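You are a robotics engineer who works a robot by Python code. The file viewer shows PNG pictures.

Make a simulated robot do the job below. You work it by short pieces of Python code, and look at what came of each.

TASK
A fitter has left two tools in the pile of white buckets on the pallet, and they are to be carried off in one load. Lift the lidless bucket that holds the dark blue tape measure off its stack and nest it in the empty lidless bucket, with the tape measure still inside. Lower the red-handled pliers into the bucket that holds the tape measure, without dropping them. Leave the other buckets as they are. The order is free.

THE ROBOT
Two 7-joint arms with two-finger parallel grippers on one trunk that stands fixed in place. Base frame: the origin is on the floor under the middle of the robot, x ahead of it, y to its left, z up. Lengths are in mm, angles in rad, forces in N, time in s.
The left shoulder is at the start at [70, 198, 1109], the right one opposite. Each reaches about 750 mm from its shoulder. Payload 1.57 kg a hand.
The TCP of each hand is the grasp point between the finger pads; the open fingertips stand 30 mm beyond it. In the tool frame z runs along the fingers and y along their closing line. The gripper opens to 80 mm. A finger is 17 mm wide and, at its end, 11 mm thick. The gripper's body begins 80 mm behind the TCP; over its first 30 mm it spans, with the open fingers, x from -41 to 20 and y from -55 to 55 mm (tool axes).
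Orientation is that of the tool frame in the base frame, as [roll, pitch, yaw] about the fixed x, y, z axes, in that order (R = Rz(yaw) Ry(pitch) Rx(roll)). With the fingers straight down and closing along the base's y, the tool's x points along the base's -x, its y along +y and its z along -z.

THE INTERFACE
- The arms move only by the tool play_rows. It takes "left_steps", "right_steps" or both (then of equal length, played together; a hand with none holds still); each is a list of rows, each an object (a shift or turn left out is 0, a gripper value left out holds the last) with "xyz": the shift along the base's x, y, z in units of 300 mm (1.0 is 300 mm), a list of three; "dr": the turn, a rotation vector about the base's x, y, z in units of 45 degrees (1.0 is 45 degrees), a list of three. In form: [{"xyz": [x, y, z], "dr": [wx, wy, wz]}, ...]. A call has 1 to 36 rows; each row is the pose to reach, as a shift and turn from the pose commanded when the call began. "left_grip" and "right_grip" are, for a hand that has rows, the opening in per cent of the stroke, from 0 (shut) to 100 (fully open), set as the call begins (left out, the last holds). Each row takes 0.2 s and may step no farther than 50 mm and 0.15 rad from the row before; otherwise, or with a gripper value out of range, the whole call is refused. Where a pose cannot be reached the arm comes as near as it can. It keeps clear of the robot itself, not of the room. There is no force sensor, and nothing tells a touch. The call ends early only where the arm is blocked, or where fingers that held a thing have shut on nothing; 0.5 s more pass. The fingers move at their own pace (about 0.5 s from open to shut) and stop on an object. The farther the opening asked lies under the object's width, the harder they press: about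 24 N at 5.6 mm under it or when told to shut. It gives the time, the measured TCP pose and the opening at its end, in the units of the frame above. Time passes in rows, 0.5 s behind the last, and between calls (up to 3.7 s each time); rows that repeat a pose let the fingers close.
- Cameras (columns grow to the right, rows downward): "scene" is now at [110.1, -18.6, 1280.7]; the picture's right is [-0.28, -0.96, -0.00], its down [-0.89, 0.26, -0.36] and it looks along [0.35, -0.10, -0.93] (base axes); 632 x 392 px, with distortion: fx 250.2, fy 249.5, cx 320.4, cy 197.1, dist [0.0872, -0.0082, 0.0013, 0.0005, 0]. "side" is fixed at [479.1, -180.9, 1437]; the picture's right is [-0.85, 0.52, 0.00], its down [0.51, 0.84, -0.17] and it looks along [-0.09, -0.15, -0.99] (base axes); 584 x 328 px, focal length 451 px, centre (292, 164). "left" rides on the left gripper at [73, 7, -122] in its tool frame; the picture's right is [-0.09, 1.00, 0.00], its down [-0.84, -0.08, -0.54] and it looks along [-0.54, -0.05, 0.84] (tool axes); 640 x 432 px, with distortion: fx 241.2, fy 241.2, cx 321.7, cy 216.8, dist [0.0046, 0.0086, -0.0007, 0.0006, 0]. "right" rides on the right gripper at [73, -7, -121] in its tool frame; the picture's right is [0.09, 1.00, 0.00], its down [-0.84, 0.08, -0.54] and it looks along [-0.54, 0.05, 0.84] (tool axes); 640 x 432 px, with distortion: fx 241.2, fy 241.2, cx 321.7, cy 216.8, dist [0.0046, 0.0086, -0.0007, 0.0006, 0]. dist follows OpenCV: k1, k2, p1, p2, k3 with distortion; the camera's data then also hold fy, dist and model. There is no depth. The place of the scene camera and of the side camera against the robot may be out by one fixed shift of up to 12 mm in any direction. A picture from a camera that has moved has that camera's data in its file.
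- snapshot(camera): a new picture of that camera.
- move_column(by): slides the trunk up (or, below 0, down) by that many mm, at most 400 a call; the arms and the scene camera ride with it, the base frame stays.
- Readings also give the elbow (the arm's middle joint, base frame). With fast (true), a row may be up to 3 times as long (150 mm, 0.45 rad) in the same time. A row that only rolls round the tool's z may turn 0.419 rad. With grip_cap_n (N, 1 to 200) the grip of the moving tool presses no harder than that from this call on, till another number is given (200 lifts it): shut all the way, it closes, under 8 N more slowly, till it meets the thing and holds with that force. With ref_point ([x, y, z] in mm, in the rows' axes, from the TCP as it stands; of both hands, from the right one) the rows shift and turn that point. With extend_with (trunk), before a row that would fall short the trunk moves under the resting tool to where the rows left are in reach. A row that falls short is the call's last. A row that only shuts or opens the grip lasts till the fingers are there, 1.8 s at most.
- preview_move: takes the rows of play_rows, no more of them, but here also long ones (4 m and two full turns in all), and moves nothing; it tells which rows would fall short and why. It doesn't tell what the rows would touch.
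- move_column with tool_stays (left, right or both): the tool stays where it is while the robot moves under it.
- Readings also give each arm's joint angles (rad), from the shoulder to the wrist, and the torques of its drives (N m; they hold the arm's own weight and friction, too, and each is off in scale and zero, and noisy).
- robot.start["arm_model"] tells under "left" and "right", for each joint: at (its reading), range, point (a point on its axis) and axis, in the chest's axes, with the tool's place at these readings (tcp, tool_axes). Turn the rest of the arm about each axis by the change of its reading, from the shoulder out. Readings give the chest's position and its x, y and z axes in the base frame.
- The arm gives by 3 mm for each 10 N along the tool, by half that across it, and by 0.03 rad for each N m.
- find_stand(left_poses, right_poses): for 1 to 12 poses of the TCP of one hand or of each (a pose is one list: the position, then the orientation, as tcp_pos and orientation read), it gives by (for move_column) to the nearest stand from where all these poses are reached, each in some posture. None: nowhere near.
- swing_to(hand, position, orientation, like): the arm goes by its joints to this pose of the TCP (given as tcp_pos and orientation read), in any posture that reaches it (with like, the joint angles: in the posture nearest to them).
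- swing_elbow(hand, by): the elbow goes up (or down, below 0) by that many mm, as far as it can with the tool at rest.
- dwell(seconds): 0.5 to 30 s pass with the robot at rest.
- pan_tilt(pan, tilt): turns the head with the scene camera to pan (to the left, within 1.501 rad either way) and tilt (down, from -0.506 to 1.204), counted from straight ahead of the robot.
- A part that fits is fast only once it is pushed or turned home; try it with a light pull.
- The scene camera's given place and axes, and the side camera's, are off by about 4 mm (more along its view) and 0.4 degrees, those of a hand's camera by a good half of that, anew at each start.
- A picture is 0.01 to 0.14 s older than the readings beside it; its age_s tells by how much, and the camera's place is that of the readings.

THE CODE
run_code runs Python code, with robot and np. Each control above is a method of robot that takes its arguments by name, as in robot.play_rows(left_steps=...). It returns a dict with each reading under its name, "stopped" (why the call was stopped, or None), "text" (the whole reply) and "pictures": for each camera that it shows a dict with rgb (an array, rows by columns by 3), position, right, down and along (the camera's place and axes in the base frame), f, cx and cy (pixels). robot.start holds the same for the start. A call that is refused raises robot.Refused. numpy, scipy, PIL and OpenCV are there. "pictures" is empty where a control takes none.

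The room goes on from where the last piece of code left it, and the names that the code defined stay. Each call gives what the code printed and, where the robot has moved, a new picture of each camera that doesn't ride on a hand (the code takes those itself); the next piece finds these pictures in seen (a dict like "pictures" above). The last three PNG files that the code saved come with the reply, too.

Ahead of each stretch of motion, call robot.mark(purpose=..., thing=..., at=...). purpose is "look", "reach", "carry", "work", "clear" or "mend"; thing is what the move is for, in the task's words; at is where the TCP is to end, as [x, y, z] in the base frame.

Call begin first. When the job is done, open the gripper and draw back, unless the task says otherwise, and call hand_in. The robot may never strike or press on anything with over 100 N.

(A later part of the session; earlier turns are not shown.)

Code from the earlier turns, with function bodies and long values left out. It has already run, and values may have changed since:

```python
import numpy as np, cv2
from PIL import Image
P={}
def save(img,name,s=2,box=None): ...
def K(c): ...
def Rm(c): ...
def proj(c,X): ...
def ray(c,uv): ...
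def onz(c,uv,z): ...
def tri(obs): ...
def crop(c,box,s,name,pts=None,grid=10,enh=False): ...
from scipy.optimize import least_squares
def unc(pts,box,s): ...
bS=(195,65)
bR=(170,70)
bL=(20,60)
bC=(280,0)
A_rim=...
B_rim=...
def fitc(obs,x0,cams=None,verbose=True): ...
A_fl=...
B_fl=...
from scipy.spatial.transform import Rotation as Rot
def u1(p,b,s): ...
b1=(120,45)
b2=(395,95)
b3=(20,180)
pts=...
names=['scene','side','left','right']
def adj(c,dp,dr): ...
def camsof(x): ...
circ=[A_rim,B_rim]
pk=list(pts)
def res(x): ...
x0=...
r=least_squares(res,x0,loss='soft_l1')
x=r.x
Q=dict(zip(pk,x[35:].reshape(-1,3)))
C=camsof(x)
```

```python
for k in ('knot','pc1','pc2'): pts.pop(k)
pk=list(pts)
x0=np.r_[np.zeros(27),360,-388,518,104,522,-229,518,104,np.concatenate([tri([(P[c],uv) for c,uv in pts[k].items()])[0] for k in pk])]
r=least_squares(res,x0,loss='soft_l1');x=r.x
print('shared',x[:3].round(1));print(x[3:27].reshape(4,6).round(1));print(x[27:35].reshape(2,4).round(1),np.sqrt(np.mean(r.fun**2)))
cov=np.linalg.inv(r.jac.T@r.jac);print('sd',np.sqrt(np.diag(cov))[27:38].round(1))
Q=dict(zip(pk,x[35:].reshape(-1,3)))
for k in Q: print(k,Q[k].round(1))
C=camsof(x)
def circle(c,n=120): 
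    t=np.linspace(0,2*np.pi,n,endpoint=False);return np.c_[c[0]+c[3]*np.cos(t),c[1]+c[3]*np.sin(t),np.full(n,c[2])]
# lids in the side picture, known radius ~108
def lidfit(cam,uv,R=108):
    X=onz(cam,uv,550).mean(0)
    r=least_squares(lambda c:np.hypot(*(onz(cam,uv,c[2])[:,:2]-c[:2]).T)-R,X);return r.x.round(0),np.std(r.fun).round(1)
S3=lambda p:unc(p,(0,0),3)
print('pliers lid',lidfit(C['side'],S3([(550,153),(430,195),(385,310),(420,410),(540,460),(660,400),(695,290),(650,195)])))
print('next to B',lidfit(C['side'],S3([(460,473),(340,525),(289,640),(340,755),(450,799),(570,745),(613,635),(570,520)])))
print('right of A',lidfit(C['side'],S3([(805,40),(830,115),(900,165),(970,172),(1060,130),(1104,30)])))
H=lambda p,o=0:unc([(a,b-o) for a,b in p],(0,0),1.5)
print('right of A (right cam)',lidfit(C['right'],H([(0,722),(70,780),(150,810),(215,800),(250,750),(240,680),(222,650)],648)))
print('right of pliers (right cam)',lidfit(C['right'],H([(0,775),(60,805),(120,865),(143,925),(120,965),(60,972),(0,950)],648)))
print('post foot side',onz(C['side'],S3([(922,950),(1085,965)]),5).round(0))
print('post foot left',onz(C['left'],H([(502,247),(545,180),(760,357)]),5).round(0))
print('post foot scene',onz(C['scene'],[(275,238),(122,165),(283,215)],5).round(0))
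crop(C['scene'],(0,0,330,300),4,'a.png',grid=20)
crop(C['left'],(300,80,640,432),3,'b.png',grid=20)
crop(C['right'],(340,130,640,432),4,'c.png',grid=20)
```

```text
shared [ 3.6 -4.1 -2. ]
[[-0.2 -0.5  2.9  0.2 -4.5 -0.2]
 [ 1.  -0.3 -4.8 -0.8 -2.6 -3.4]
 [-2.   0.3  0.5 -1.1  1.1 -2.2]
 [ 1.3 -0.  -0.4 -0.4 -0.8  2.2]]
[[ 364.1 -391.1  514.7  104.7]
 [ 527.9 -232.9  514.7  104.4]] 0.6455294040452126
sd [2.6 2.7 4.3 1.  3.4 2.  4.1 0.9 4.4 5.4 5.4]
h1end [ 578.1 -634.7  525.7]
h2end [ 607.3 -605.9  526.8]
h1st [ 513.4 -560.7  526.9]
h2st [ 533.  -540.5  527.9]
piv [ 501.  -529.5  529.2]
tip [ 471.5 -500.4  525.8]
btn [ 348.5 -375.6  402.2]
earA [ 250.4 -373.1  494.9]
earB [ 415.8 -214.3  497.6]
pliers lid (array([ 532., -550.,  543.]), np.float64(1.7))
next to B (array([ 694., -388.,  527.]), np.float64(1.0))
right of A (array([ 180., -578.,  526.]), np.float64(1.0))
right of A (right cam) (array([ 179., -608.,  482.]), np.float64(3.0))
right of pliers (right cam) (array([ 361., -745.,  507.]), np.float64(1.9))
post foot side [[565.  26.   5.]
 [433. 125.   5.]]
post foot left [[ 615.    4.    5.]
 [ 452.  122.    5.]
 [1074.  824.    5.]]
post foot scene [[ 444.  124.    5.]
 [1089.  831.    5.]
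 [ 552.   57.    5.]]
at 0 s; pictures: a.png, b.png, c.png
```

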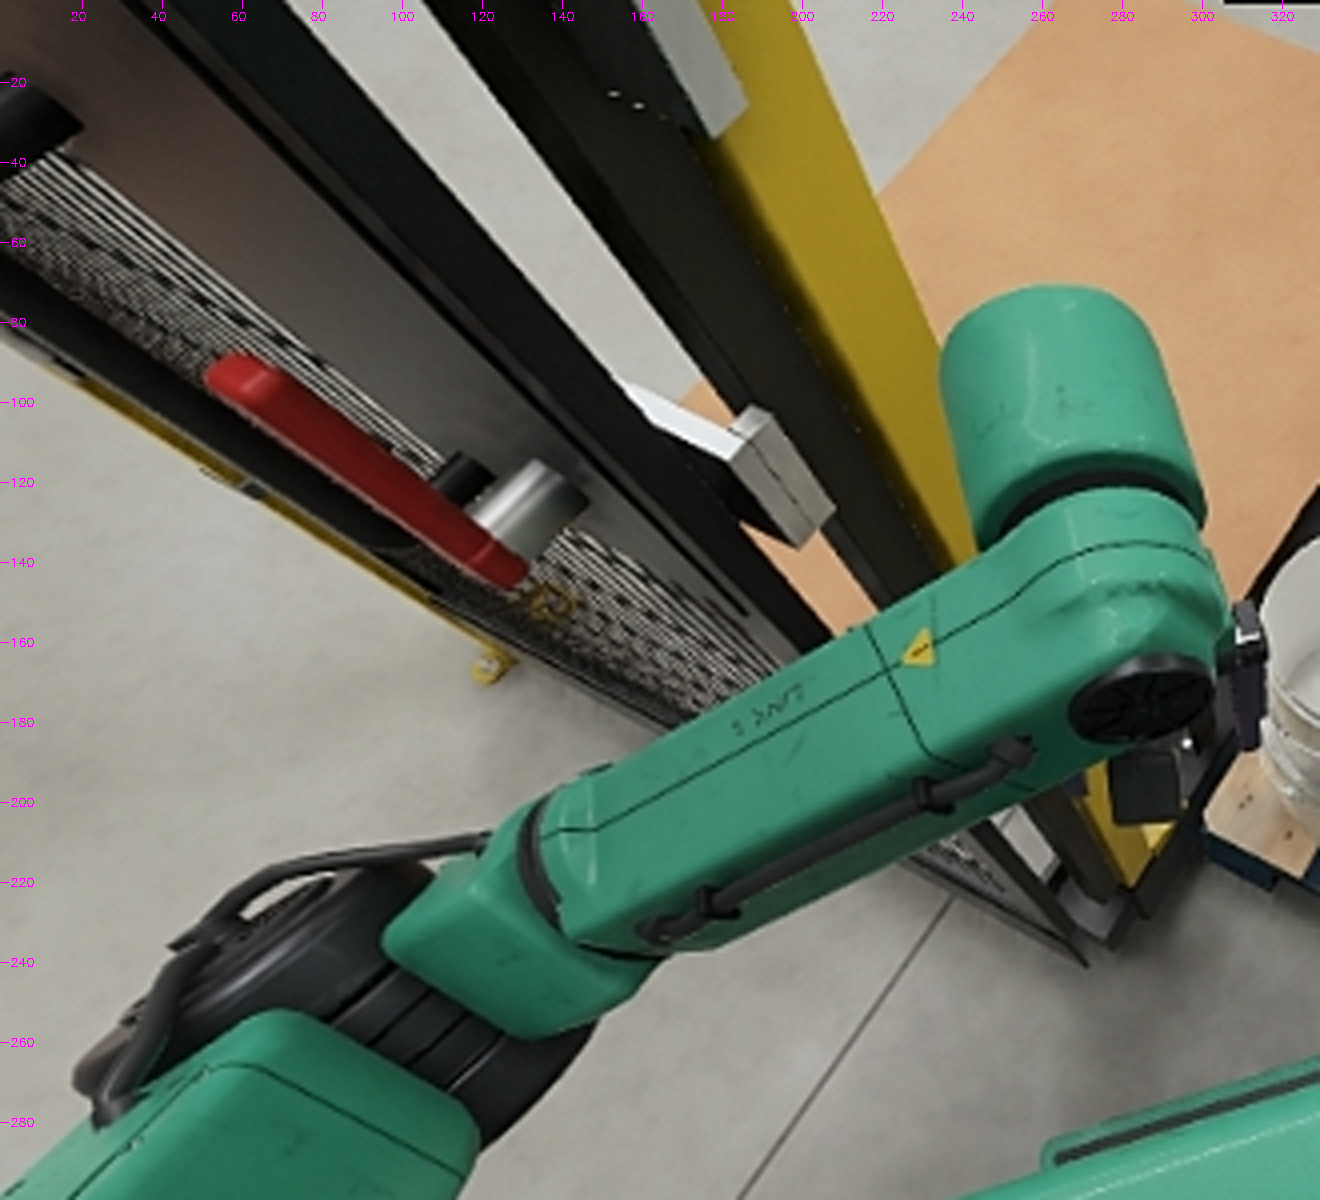

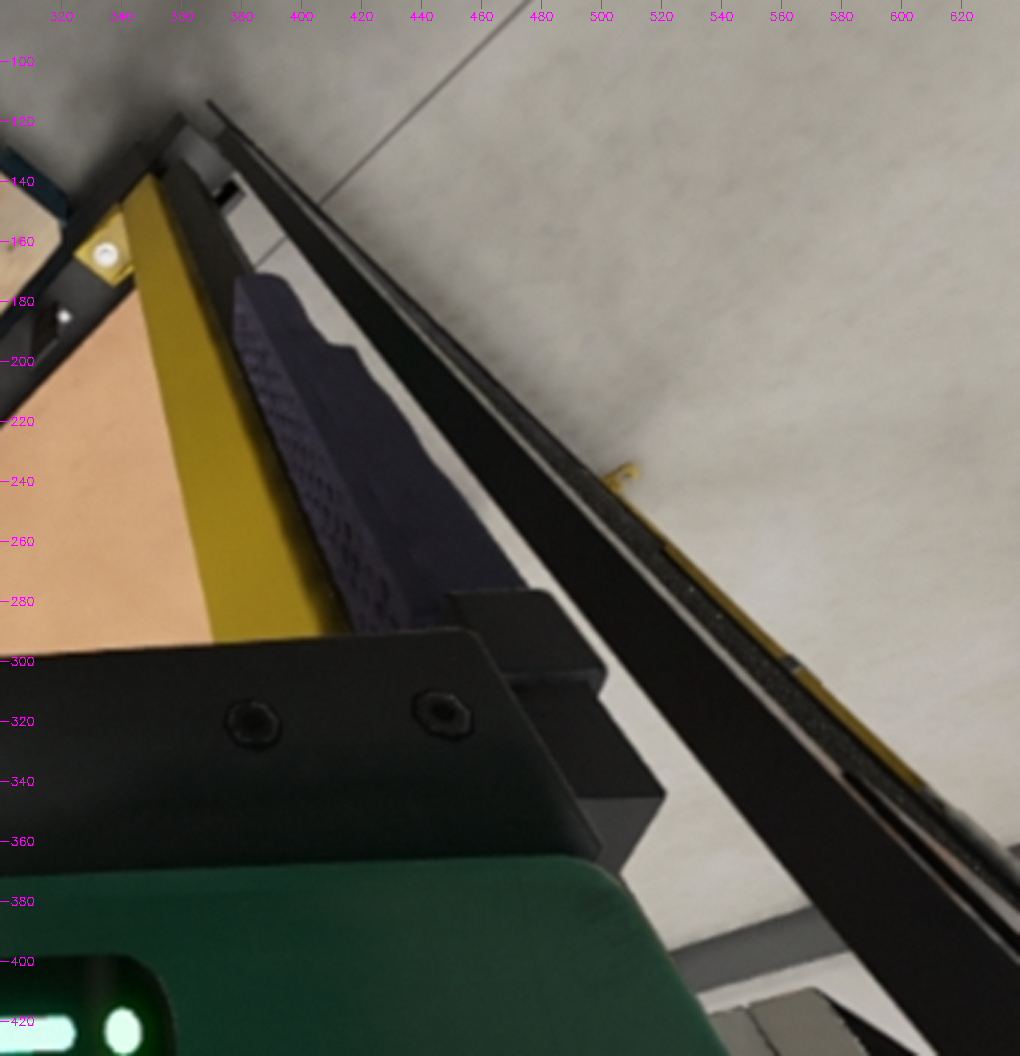

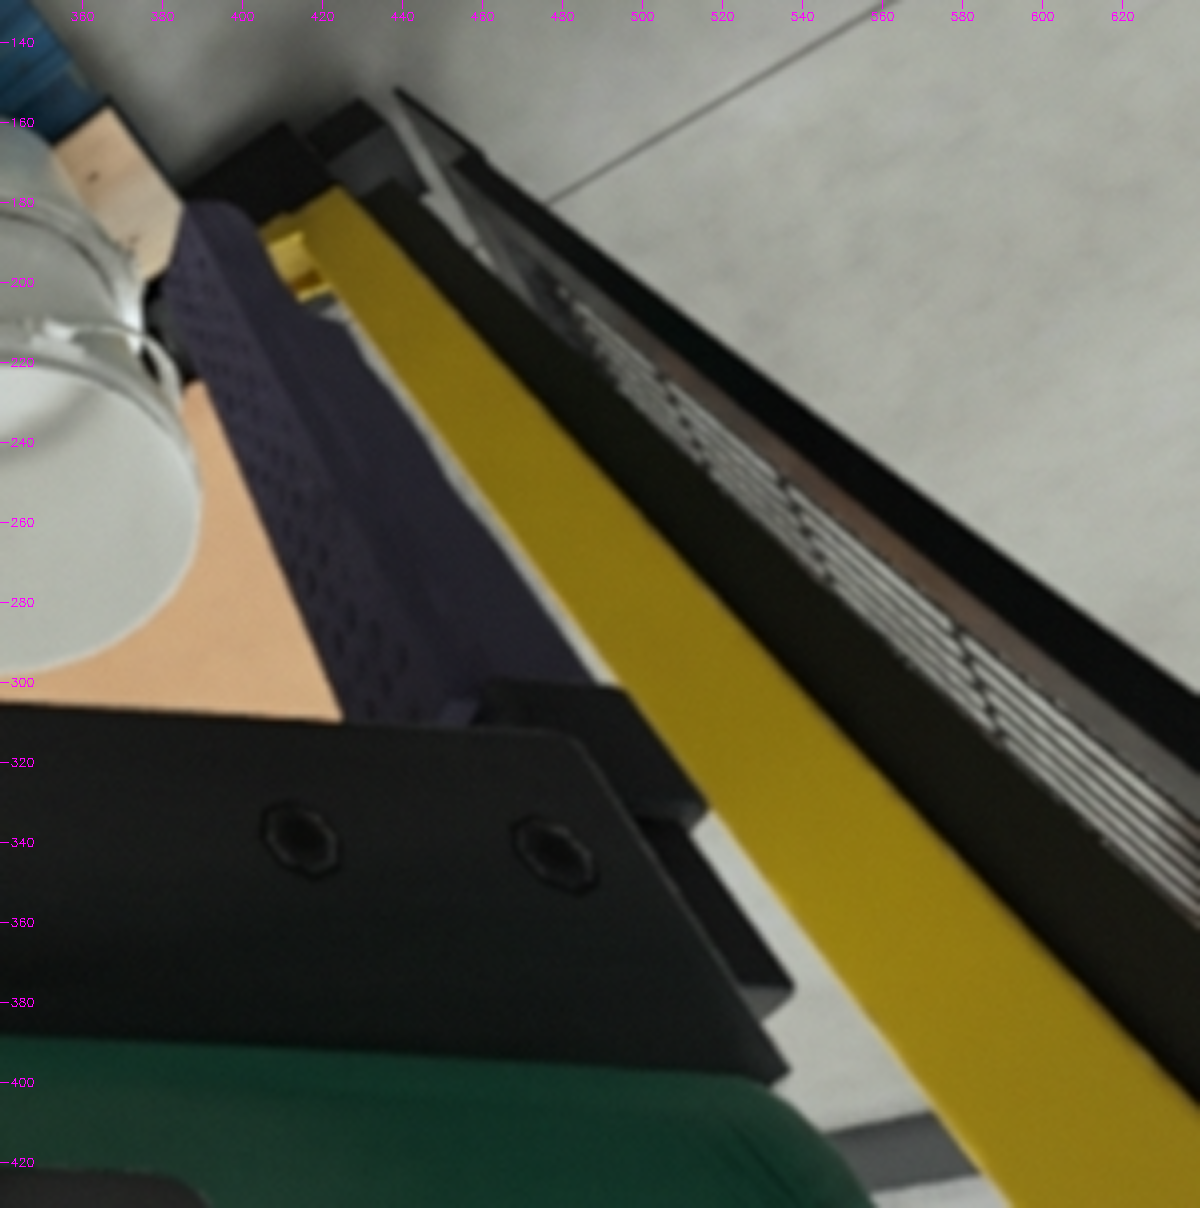

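```python
A=np.array([364.1,-391.1,514.7,104.7]);B=np.array([527.9,-232.9,514.7,104.4])
def oncyl(c,uv,ctr,R):
    out=[]
    for r in ray(c,uv):
        p=c['position'][:2]-ctr[:2];a=r[:2]@r[:2];b=2*p@r[:2];cc=p@p-R*R
        d=b*b-4*a*cc
        if d<0: out.append((np.nan,np.nan));continue
        X=c['position']+r*(-b-np.sqrt(d))/2/a
        out.append((np.degrees(np.arctan2(X[1]-ctr[1],X[0]-ctr[0])),X[2]))
    return np.round(out,0)
bail=unc([(520,108),(640,150),(760,210),(850,295),(900,385),(918,480),(900,555)],bL,5)
for R_ in (102,108): print(R_,oncyl(C['left'],bail,A,R_).tolist())
print('band',oncyl(C['left'],unc([(640,190),(760,290),(835,400),(862,520)],bL,5),A,104).tolist())
def toolR(az_cam,tiltvec=(0,0)):
    # camera side (tool x) at azimuth az_cam; then lean so that fingers point toward azimuth tiltvec[0] by tiltvec[1] deg
    a=np.radians(az_cam);x=np.array([np.cos(a),np.sin(a),0]);z=np.array([0,0,-1.]);R=np.c_[x,np.cross(z,x),z]
    t=np.radians(tiltvec[0]);d=np.array([np.cos(t),np.sin(t),0])
    return Rot.from_rotvec(np.cross(z,d)*np.radians(tiltvec[1])).as_matrix()@R
def eul(R): return Rot.from_matrix(R).as_euler('xyz')
def pose(p,R): return [float(v) for v in np.r_[p,eul(R)]]
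Rg=toolR(180,(270,4.9));print(Rg.round(3))
Rp=toolR(135,(315,30));Rq=toolR(47,(47,33))
pp=np.array([531,-560,526])-Rp[:,2]*26
d=np.array([np.cos(np.radians(47)),np.sin(np.radians(47)),0]);pq=np.array([528,-233,375+80])+d*64-Rq[:,2]*26
L=[pose([364,-288,505],Rg),pose([364,-288,715],Rg),pose([528,-130,715],Rg),pose([528,-130,545],Rg),pose(pp,Rp),pose(pp+[0,0,150],Rp),pose(pq+[0,0,210],Rq),pose(pq,Rq)]
print(robot.find_stand(right_poses=L)['text'])
for p in L: print(np.round(p,2),robot.find_stand(right_poses=[p])['text'][:100])
crop(C['left'],(90,65,240,215),8,'a.png',enh=(60,240))
crop(C['scene'],(305,120,445,245),9,'b.png',enh=(60,240))
crop(C['right'],(275,160,400,305),8,'c.png',enh=(60,240))
```

```text
102 [[nan, nan], [155.0, 436.0], [132.0, 431.0], [110.0, 427.0], [89.0, 425.0], [64.0, 419.0], [nan, nan]]
108 [[nan, nan], [150.0, 455.0], [130.0, 444.0], [110.0, 438.0], [90.0, 437.0], [68.0, 435.0], [46.0, 433.0]]
band [[142.0, 479.0], [117.0, 482.0], [93.0, 481.0], [66.0, 481.0]]
[[-1.     0.    -0.   ]
 [ 0.     0.996 -0.085]
 [ 0.    -0.085 -0.996]]
by: -300.0
[ 364.   -288.    505.     -3.06    0.     -3.14] by: -100.0
[ 364.   -288.    715.     -3.06    0.     -3.14] by: 0.0
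[ 528.   -130.    715.     -3.06    0.     -3.14] by: -200.0
[ 528.   -130.    545.     -3.06    0.     -3.14] by: -300.0
[ 5.2181e+02 -5.5081e+02  5.4852e+02  3.1400e+00  5.2000e-01  2.3600e+00] by: -400.0
[ 5.2181e+02 -5.5081e+02  6.9852e+02  3.1400e+00  5.2000e-01  2.3600e+00] by: -200.0
[ 5.6199e+02 -1.9655e+02  6.8681e+02  3.1400e+00 -5.8000e-01  8.2000e-01] by: -200.0
[ 561.99 -196.55  476.81    3.14   -0.58    0.82] by: -400.0
at 0 s; pictures: scene, side, a.png, b.png, c.png
```

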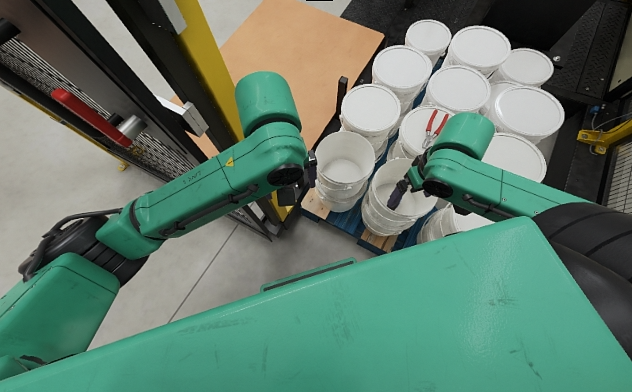

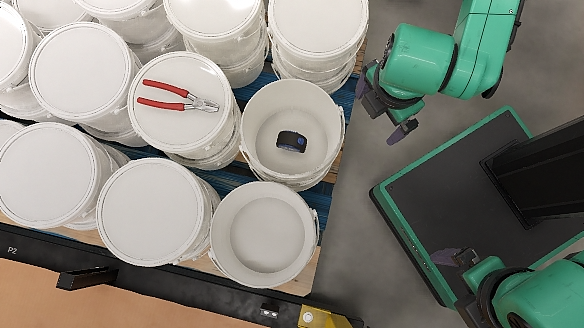

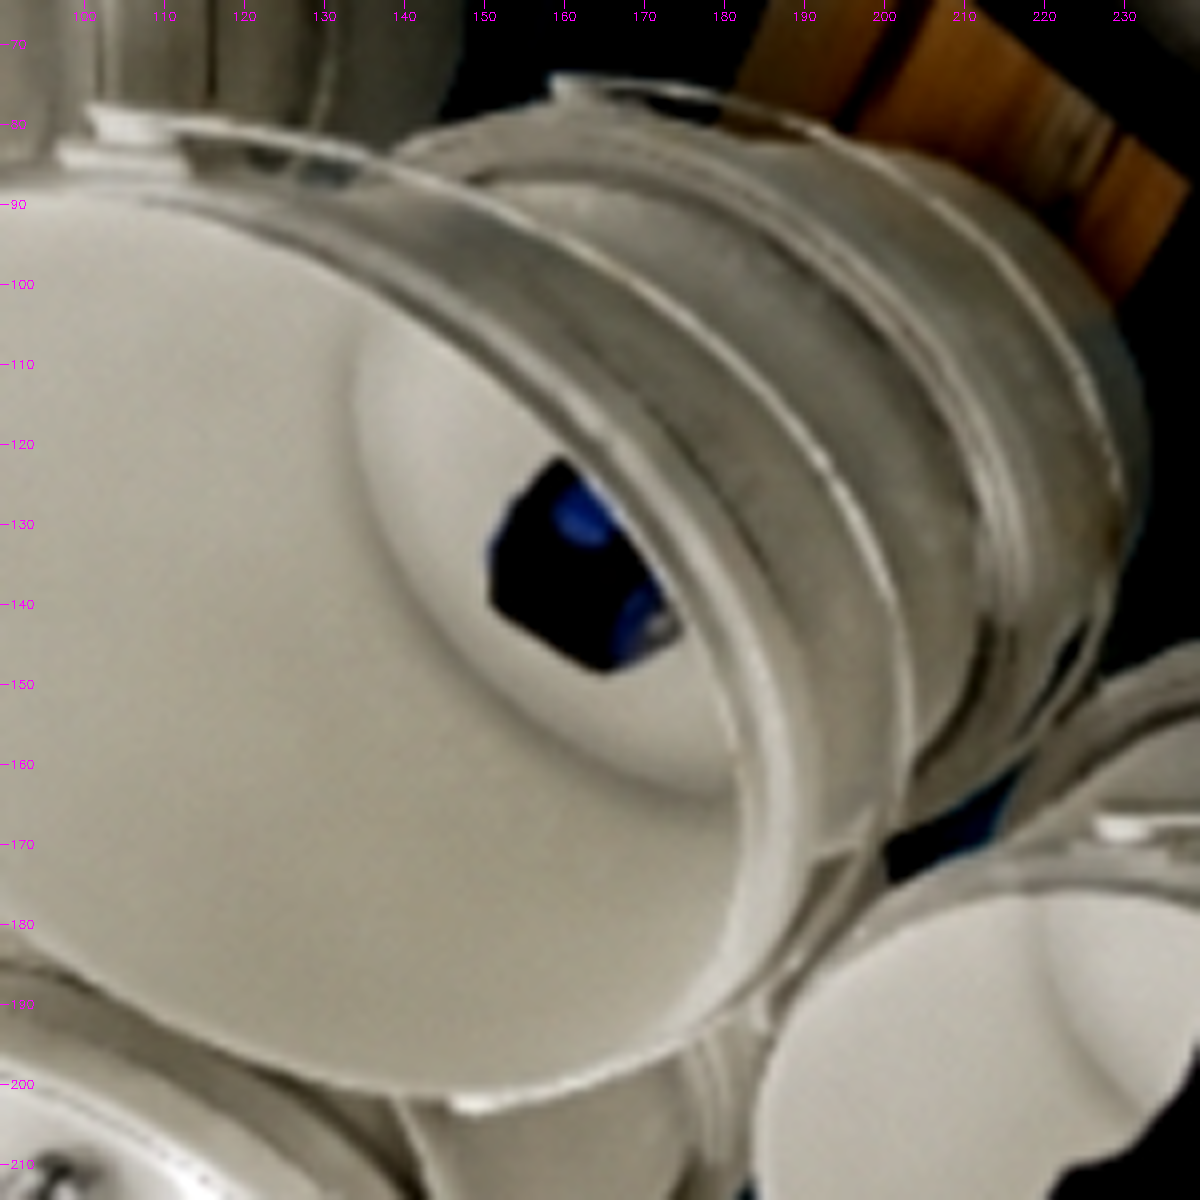

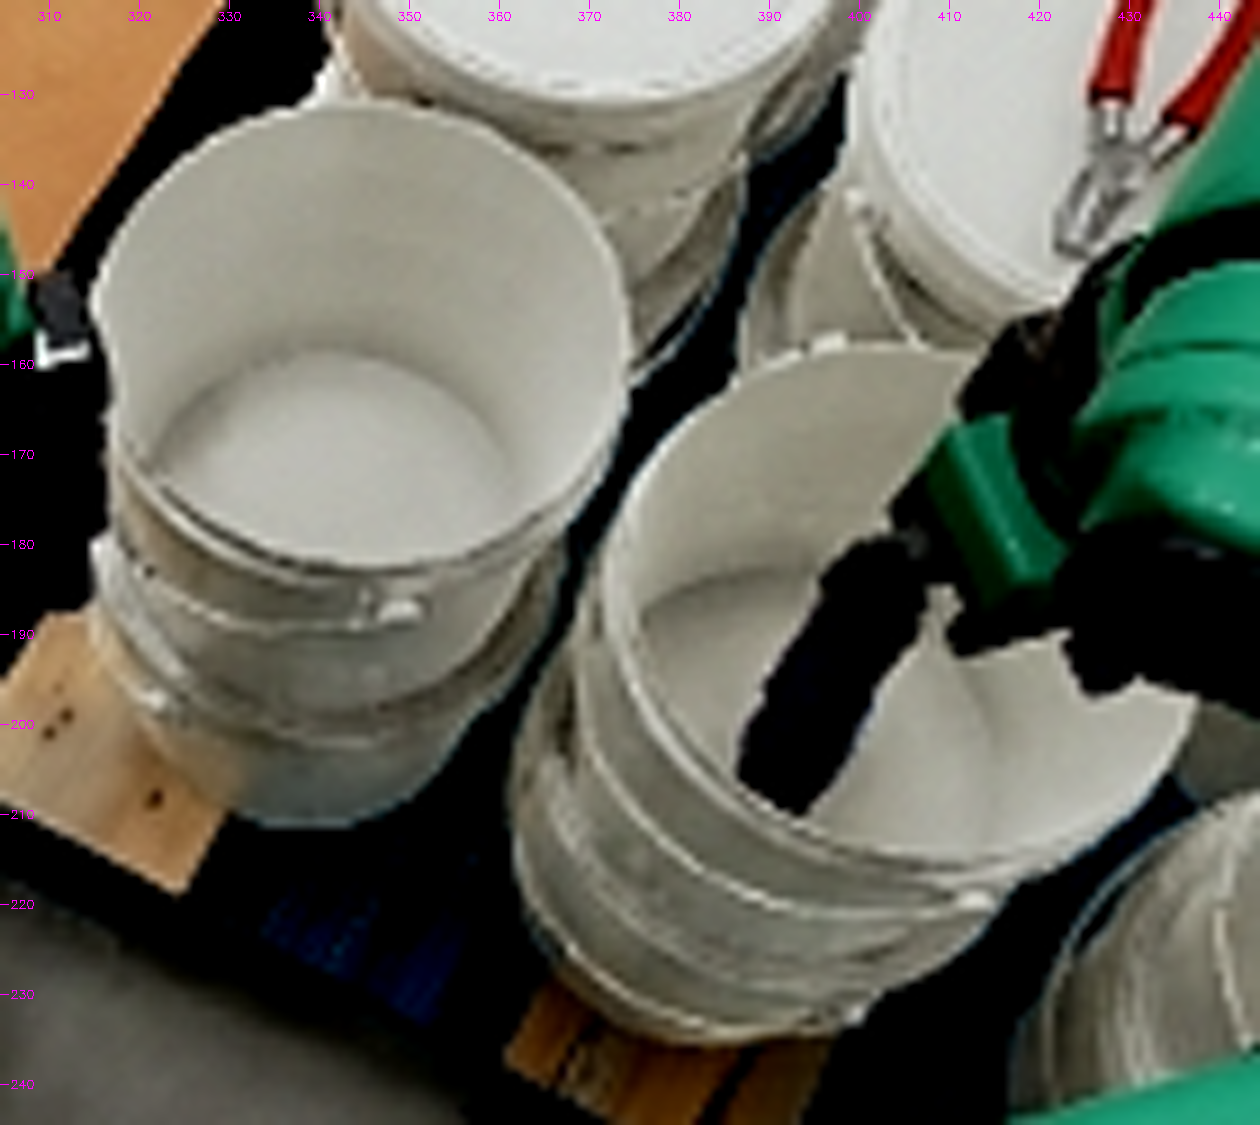

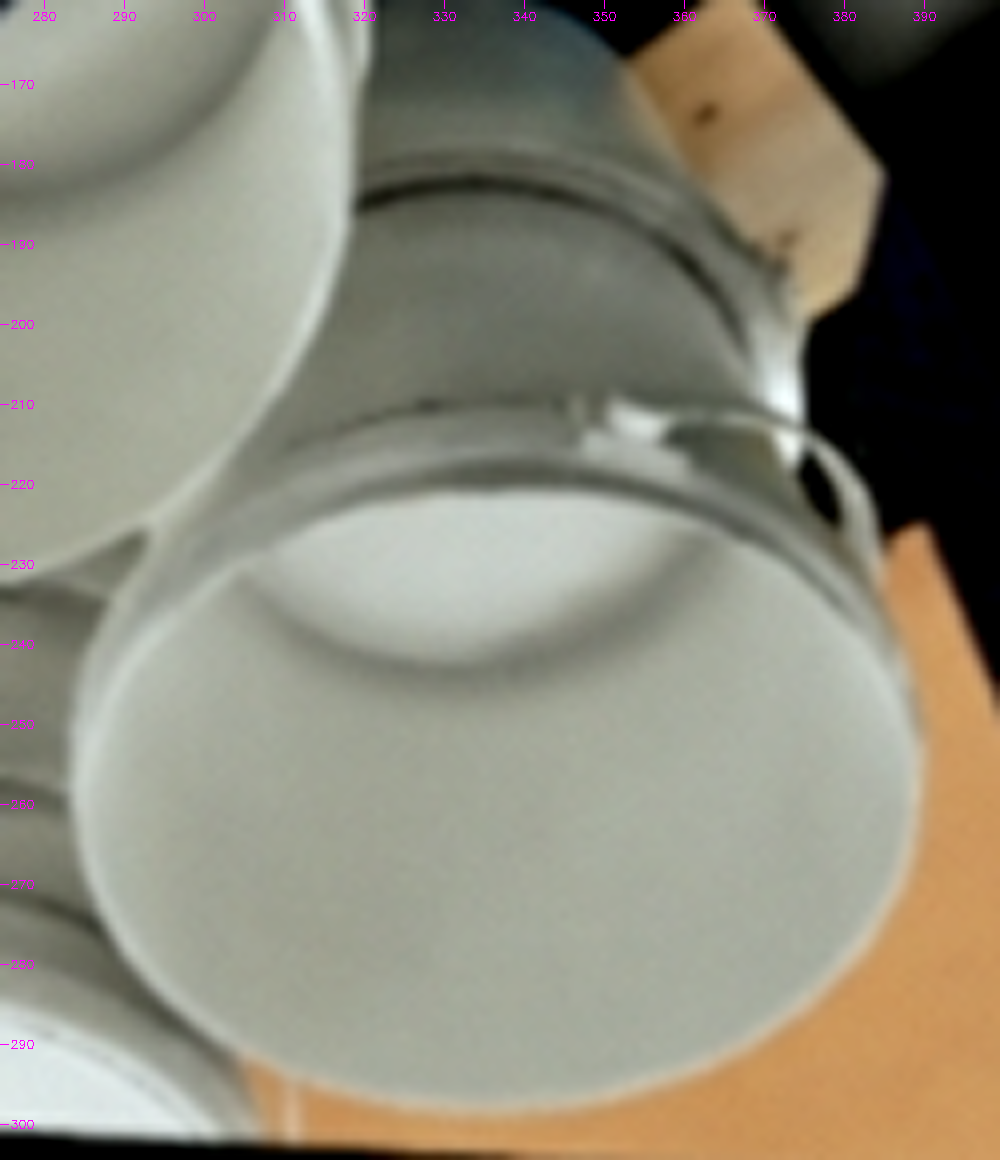

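```python
M=robot.start['arm_model']['right']
def fk(q,chest,M=M):
    R=np.eye(3);t=np.zeros(3);ps=[]
    for i in range(7):
        p=np.array(M['point'][i]);a=np.array(M['axis'][i]);a=a/np.linalg.norm(a)
        ps.append(R@p+t+chest)
        Ri=Rot.from_rotvec(a*(q[i]-M['at'][i])).as_matrix()
        t=t+R@(p-Ri@p);R=R@Ri
    return R@np.array(M['tcp'])+t+chest,R@np.array(M['tool_axes']).T,np.array(ps)
rng=np.array(M['range'])
def ik(p,R,chest,q0):
    def f(q):
        a,b,_=fk(q,chest)
        return np.r_[a-p,300*Rot.from_matrix(b@R.T).as_rotvec(),1.0*(q-q0),30*np.maximum(0,rng[:,0]+.2-q),30*np.maximum(0,q-rng[:,1]+.2)]
    r=least_squares(f,np.clip(q0,rng[:,0]+1e-3,rng[:,1]-1e-3),bounds=(rng[:,0],rng[:,1]));return r.x,np.linalg.norm(r.fun[:6])
for dz in (-240,-280,-320):
    ch=np.array([2.5,-1.2,1108.7+dz]);q=np.array(M['at']);print(dz)
    for p in L:
        q,e=ik(np.array(p[:3]),Rot.from_euler('xyz',p[3:]).as_matrix(),ch,q)
        ps=fk(q,ch)[2]
        print(np.round(p[:3]),q.round(2),round(e,1),ps[3].round(0),np.linalg.norm(ps[5]-ps[1]).round(0))
```

```text
-240
[ 364. -288.  505.] [-0.04  0.85 -0.34  2.15  0.7  -1.74  0.63] 0.0 [  90. -380.  697.] 339.0
[ 364. -288.  715.] [ 1.25  1.44 -1.03  2.37  1.65 -1.82  0.92] 0.2 [ 129. -443.  865.] 307.0
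[ 528. -130.  715.] [ 1.57  0.52 -1.4   1.5   1.51 -1.81  0.97] 0.0 [ 301. -299.  875.] 468.0
[ 528. -130.  545.] [ 1.3   0.49 -1.58  1.42  1.3  -1.47  0.96] 0.0 [ 296. -291.  806.] 479.0
[ 522. -551.  549.] [ 1.14  1.23 -1.58  1.31  1.   -0.86  1.17] 0.0 [ 171. -425.  824.] 488.0
[ 522. -551.  699.] [ 1.4   1.34 -1.41  1.48  1.1  -1.25  0.99] 0.0 [ 154. -435.  860.] 468.0
[ 562. -197.  687.] [ 0.66  0.45 -0.23  1.75  0.91 -1.73  2.8 ] 0.0 [ 233. -302.  707.] 421.0
[ 562. -197.  477.] [ 0.41  0.39 -0.34  1.4   0.8  -1.2   2.52] 0.0 [ 188. -284.  664.] 473.0
-280
[ 364. -288.  505.] [ 0.01  0.94 -0.31  2.25  0.84 -1.81  0.7 ] 0.0 [  98. -396.  676.] 323.0
[ 364. -288.  715.] [ 2.08  1.42 -1.73  2.32  1.81 -1.84  0.91] 0.1 [ 130. -441.  857.] 316.0
[ 528. -130.  715.] [ 1.88  0.5  -1.69  1.45  1.79 -1.7   0.94] 0.0 [ 294. -293.  897.] 475.0
[ 528. -130.  545.] [ 1.59  0.49 -1.86  1.48  1.57 -1.37  0.99] 0.0 [ 304. -293.  827.] 471.0
[ 522. -551.  549.] [ 1.52  1.28 -1.94  1.4   1.1  -0.89  1.18] 0.0 [ 167. -430.  815.] 479.0
[ 522. -551.  699.] [ 1.8   1.33 -1.77  1.47  1.2  -1.3   0.97] 0.0 [ 156. -435.  844.] 471.0
[ 562. -197.  687.] [ 0.76  0.43 -0.21  1.75  0.93 -1.83  2.84] 0.2 [ 249. -297.  682.] 423.0
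[ 562. -197.  477.] [ 0.41  0.4  -0.29  1.52  0.79 -1.32  2.58] 0.0 [ 189. -287.  626.] 457.0
-320
[ 364. -288.  505.] [-0.92  1.79  0.57  2.34  1.36 -1.29  0.97] 0.1 [ 140. -439.  813.] 311.0
[ 364. -288.  715.] [-0.45  1.84  0.9   2.24  1.98 -1.81  0.87] 0.0 [ 124. -434.  860.] 331.0
[ 528. -130.  715.] [-1.15  2.57  1.44  1.54  1.86 -1.71  0.95] 21.5 [ 277. -311.  878.] 462.0
[ 528. -130.  545.] [-1.15  2.57  0.96  1.74  1.81 -1.18  1.02] 34.9 [ 280. -315.  865.] 431.0
[ 522. -551.  549.] [-0.95  1.97  0.45  1.47  1.33 -0.8   1.21] 0.0 [ 173. -424.  831.] 472.0
[ 522. -551.  699.] [-0.63  1.97  0.56  1.44  1.48 -1.19  0.97] 0.0 [ 155. -423.  865.] 477.0
[ 562. -197.  687.] [-0.68  2.35  0.68  1.7   2.32 -0.8   2.8 ] 0.0 [ 206. -364.  921.] 428.0
[ 562. -197.  477.] [-1.15  2.5   0.54  1.62  2.36 -0.28  2.62] 1.5 [ 271. -337.  853.] 441.0
at 0 s; pictures: none, as the robot has not moved
```

```python
from scipy.spatial.transform import Slerp
cur={'p':np.array(robot.start['right_tcp_pos'],float),'R':Rot.from_euler('xyz',robot.start['right_orientation']).as_matrix()}
def row(p,R): return {'xyz':[float(v) for v in (np.array(p)-cur['p'])/300],'dr':[float(v) for v in Rot.from_matrix(R@cur['R'].T).as_rotvec()/(np.pi/4)]}
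for dz in (180,220):
    rows=[row(np.array(p[:3])+[0,0,dz],Rot.from_euler('xyz',p[3:]).as_matrix()) for p in L[:4]+[pose([528,-130,640],Rg),pose(pp+[-40,40,100],Rp)]+L[4:]]
    print(dz,robot.preview_move(right_steps=rows)['text'])
```

```text
180 every row is in reach
220 every row is in reach
at 0 s; pictures: scene, side
```

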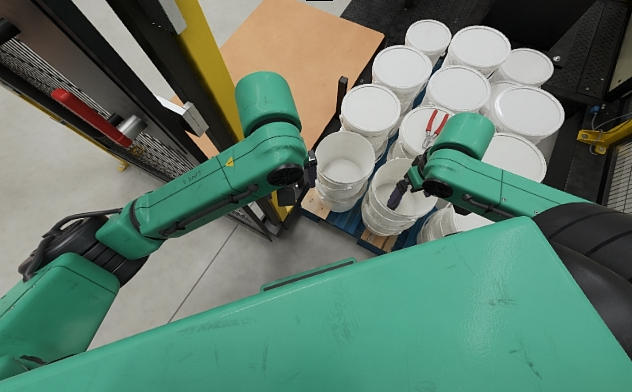

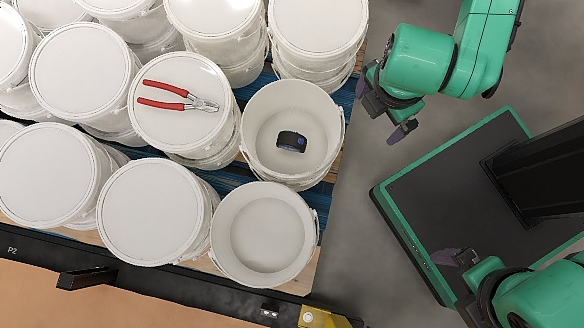

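```python
from scipy.ndimage import gaussian_filter1d
def path(wps,vmax=36,wmax=0.11,blend=0,nmin=2):
    ps=[cur['p']]+[np.array(w[0],float) for w in wps];Rs=[cur['R']]+[w[1] for w in wps]
    seg=[max(np.linalg.norm(ps[i+1]-ps[i])/vmax,np.linalg.norm(Rot.from_matrix(Rs[i+1]@Rs[i].T).as_rotvec())/wmax,1e-3) for i in range(len(wps))]
    s=np.r_[0,np.cumsum(seg)];u=np.linspace(0,s[-1],2001)
    D=np.c_[np.stack([np.interp(u,s,np.array(ps)[:,k]) for k in range(3)],1),(Slerp(s,Rot.from_matrix(Rs))(u)*Rot.from_matrix(cur['R']).inv()).as_rotvec()]
    if blend:
        E=np.vstack([2*D[0]-D[:0:-1],D,2*D[-1]-D[-2::-1]]);D=gaussian_filter1d(E,blend/vmax/s[-1]*2000,axis=0)[2000:4001]
    n=max(nmin,int(np.ceil(s[-1]+2)))
    w=np.minimum(1,np.minimum(np.arange(1,n+1),np.arange(n,0,-1))/3);t=np.cumsum(w)/w.sum()*s[-1]
    D=np.stack([np.interp(t,u,D[:,k]) for k in range(6)],1)
    return [(d[:3],Rot.from_rotvec(d[3:]).as_matrix()@cur['R']) for d in D]
def show(r):
    print({k:r[k] for k in r if k in('stopped','time_s','chest position') or k.startswith('right')})
def play(pl,grip=None,**kw):
    global last
    if grip is not None: kw['right_grip']=grip
    last=robot.play_rows(right_steps=[row(*w) for w in pl],**kw)
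    cur['p']=np.array(pl[-1][0],float);cur['R']=pl[-1][1]
    show(last)
    if last['stopped']: print(last['text'])
    return last
def snap(c='right'): return robot.snapshot(camera=c)['pictures'][c]
robot.mark(purpose='reach',thing='lidless bucket that holds the tape measure',at=[364,-287,510])
play(path([([364,-283,748],Rg)]),grip=55)
H1=snap()
last=robot.move_column(by=-185);show(last);print(last['text'])
cur['p']=cur['p']+[0,0,-185]
H2=snap()
save(np.vstack([crop(h,(0,0,640,432),2,None,pts=[(proj(h,circle(A)),(255,0,0)),(proj(h,circle(B)),(0,0,255))],grid=40) for h in (H1,H2)]),'a.png',1)
```

```text
{'stopped': None, 'time_s': 2.1, 'right_tcp_pos': [363.7, -282.0, 749.9], 'right_orientation': [-3.06, 0.001, 3.142], 'right_grip_width': 43.6, 'right_joint angles': [0.038, 1.018, -0.468, 2.194, 0.829, -1.649, 0.757], 'right_joint torques': [5.61, 6.0, 4.54, 3.49, -0.85, -0.04, 0.02], 'right_elbow': [97.7, -405.2, 967.9], "right joints allow a turn about the tool's z of": [3.142, -3.84], 'chest position': [3.0, -1.1, 1108.7]}
{'stopped': None, 'time_s': 4.9, 'right_tcp_pos': [362.8, -281.6, 567.2], 'right_orientation': [-3.06, 0.001, 3.142], 'right_grip_width': 43.6, 'right_joint angles': [0.038, 1.016, -0.463, 2.196, 0.831, -1.653, 0.756], 'right_joint torques': [6.29, 4.95, 4.12, 3.17, -0.88, -0.02, -0.05], 'right_elbow': [99.3, -401.8, 783.4], 'chest position': [0.9, -1.0, 923.8]}
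time_s: 4.9
left_tcp_pos: [329.0, -22.4, 648.7]
left_orientation: [3.137, -0.001, -3.141]
left_grip_width: 79.7
left_joint angles: [0.768, 0.283, -1.208, 2.152, 0.923, -2.014, 1.573]
left_joint torques: [9.41, -3.76, 6.0, 2.69, -0.71, 0.16, -0.04]
left_elbow: [250.2, 242.8, 749.8]
right_tcp_pos: [362.8, -281.6, 567.2]
right_orientation: [-3.06, 0.001, 3.142]
right_grip_width: 43.6
right_joint angles: [0.038, 1.016, -0.463, 2.196, 0.831, -1.653, 0.756]
right_joint torques: [6.29, 4.95, 4.12, 3.17, -0.88, -0.02, -0.05]
right_elbow: [99.3, -401.8, 783.4]
trunk travel left (down, up): [-497.0, 443.0]
chest position: [0.9, -1.0, 923.8]
chest axes: [[1.0, 0.0, -0.0017], [0.0, 1.0, 0.0009], [0.0017, -0.0009, 1.0]]
head pan, tilt: [-0.288, 1.201]
at 5 s; pictures: scene, side, a.png
```

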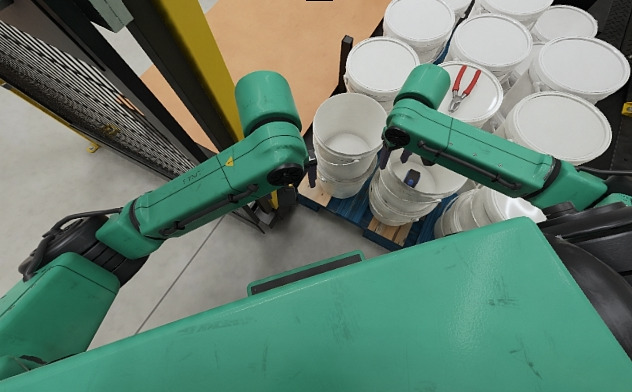

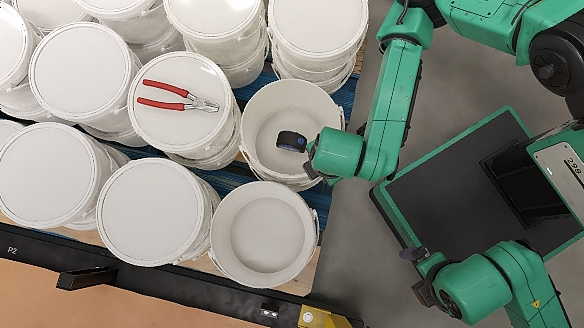

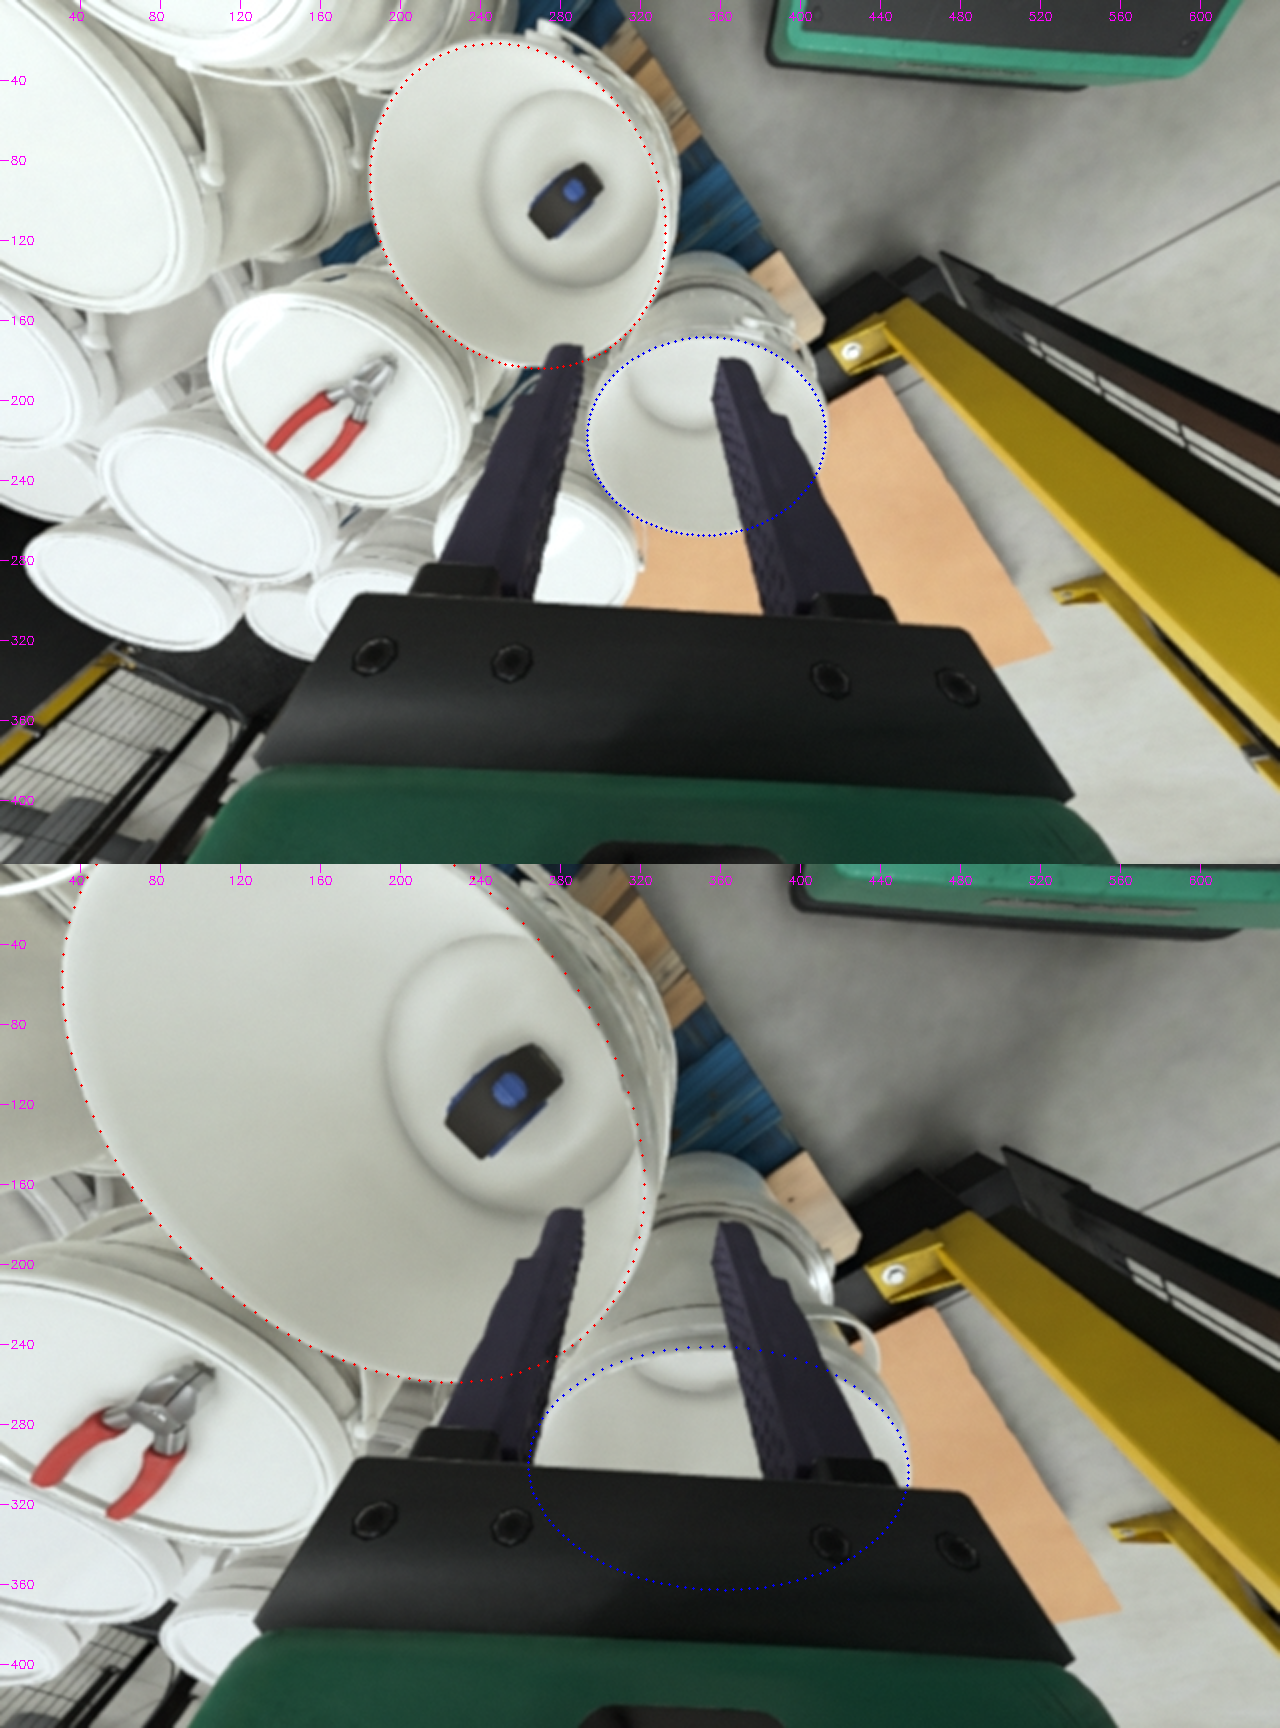

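```python
S2=seen['scene'];L2=snap('left')
def meas(r=None):
    r=r or last
    return np.array(r['right_tcp_pos'],float),Rot.from_euler('xyz',r['right_orientation']).as_matrix()
def fingers(p,R,w):
    return np.array([p+R@np.array([x,s*(w/2+t),30]) for s in(-1,1) for t in (0,11) for x in(-8.5,8.5)])
pm,Rm_=meas()
crop(H2,(180,0,400,270),5,'a.png',pts=[(proj(H2,circle(A)),(255,0,0)),(proj(H2,fingers(pm,Rm_,43.6)),(0,255,0))],enh=(40,255))
crop(H2,(0,190,200,350),6,'b.png')
crop(H1,(95,130,255,265),8,'c.png')
```

```text
at 5 s; pictures: a.png, b.png, c.png
```

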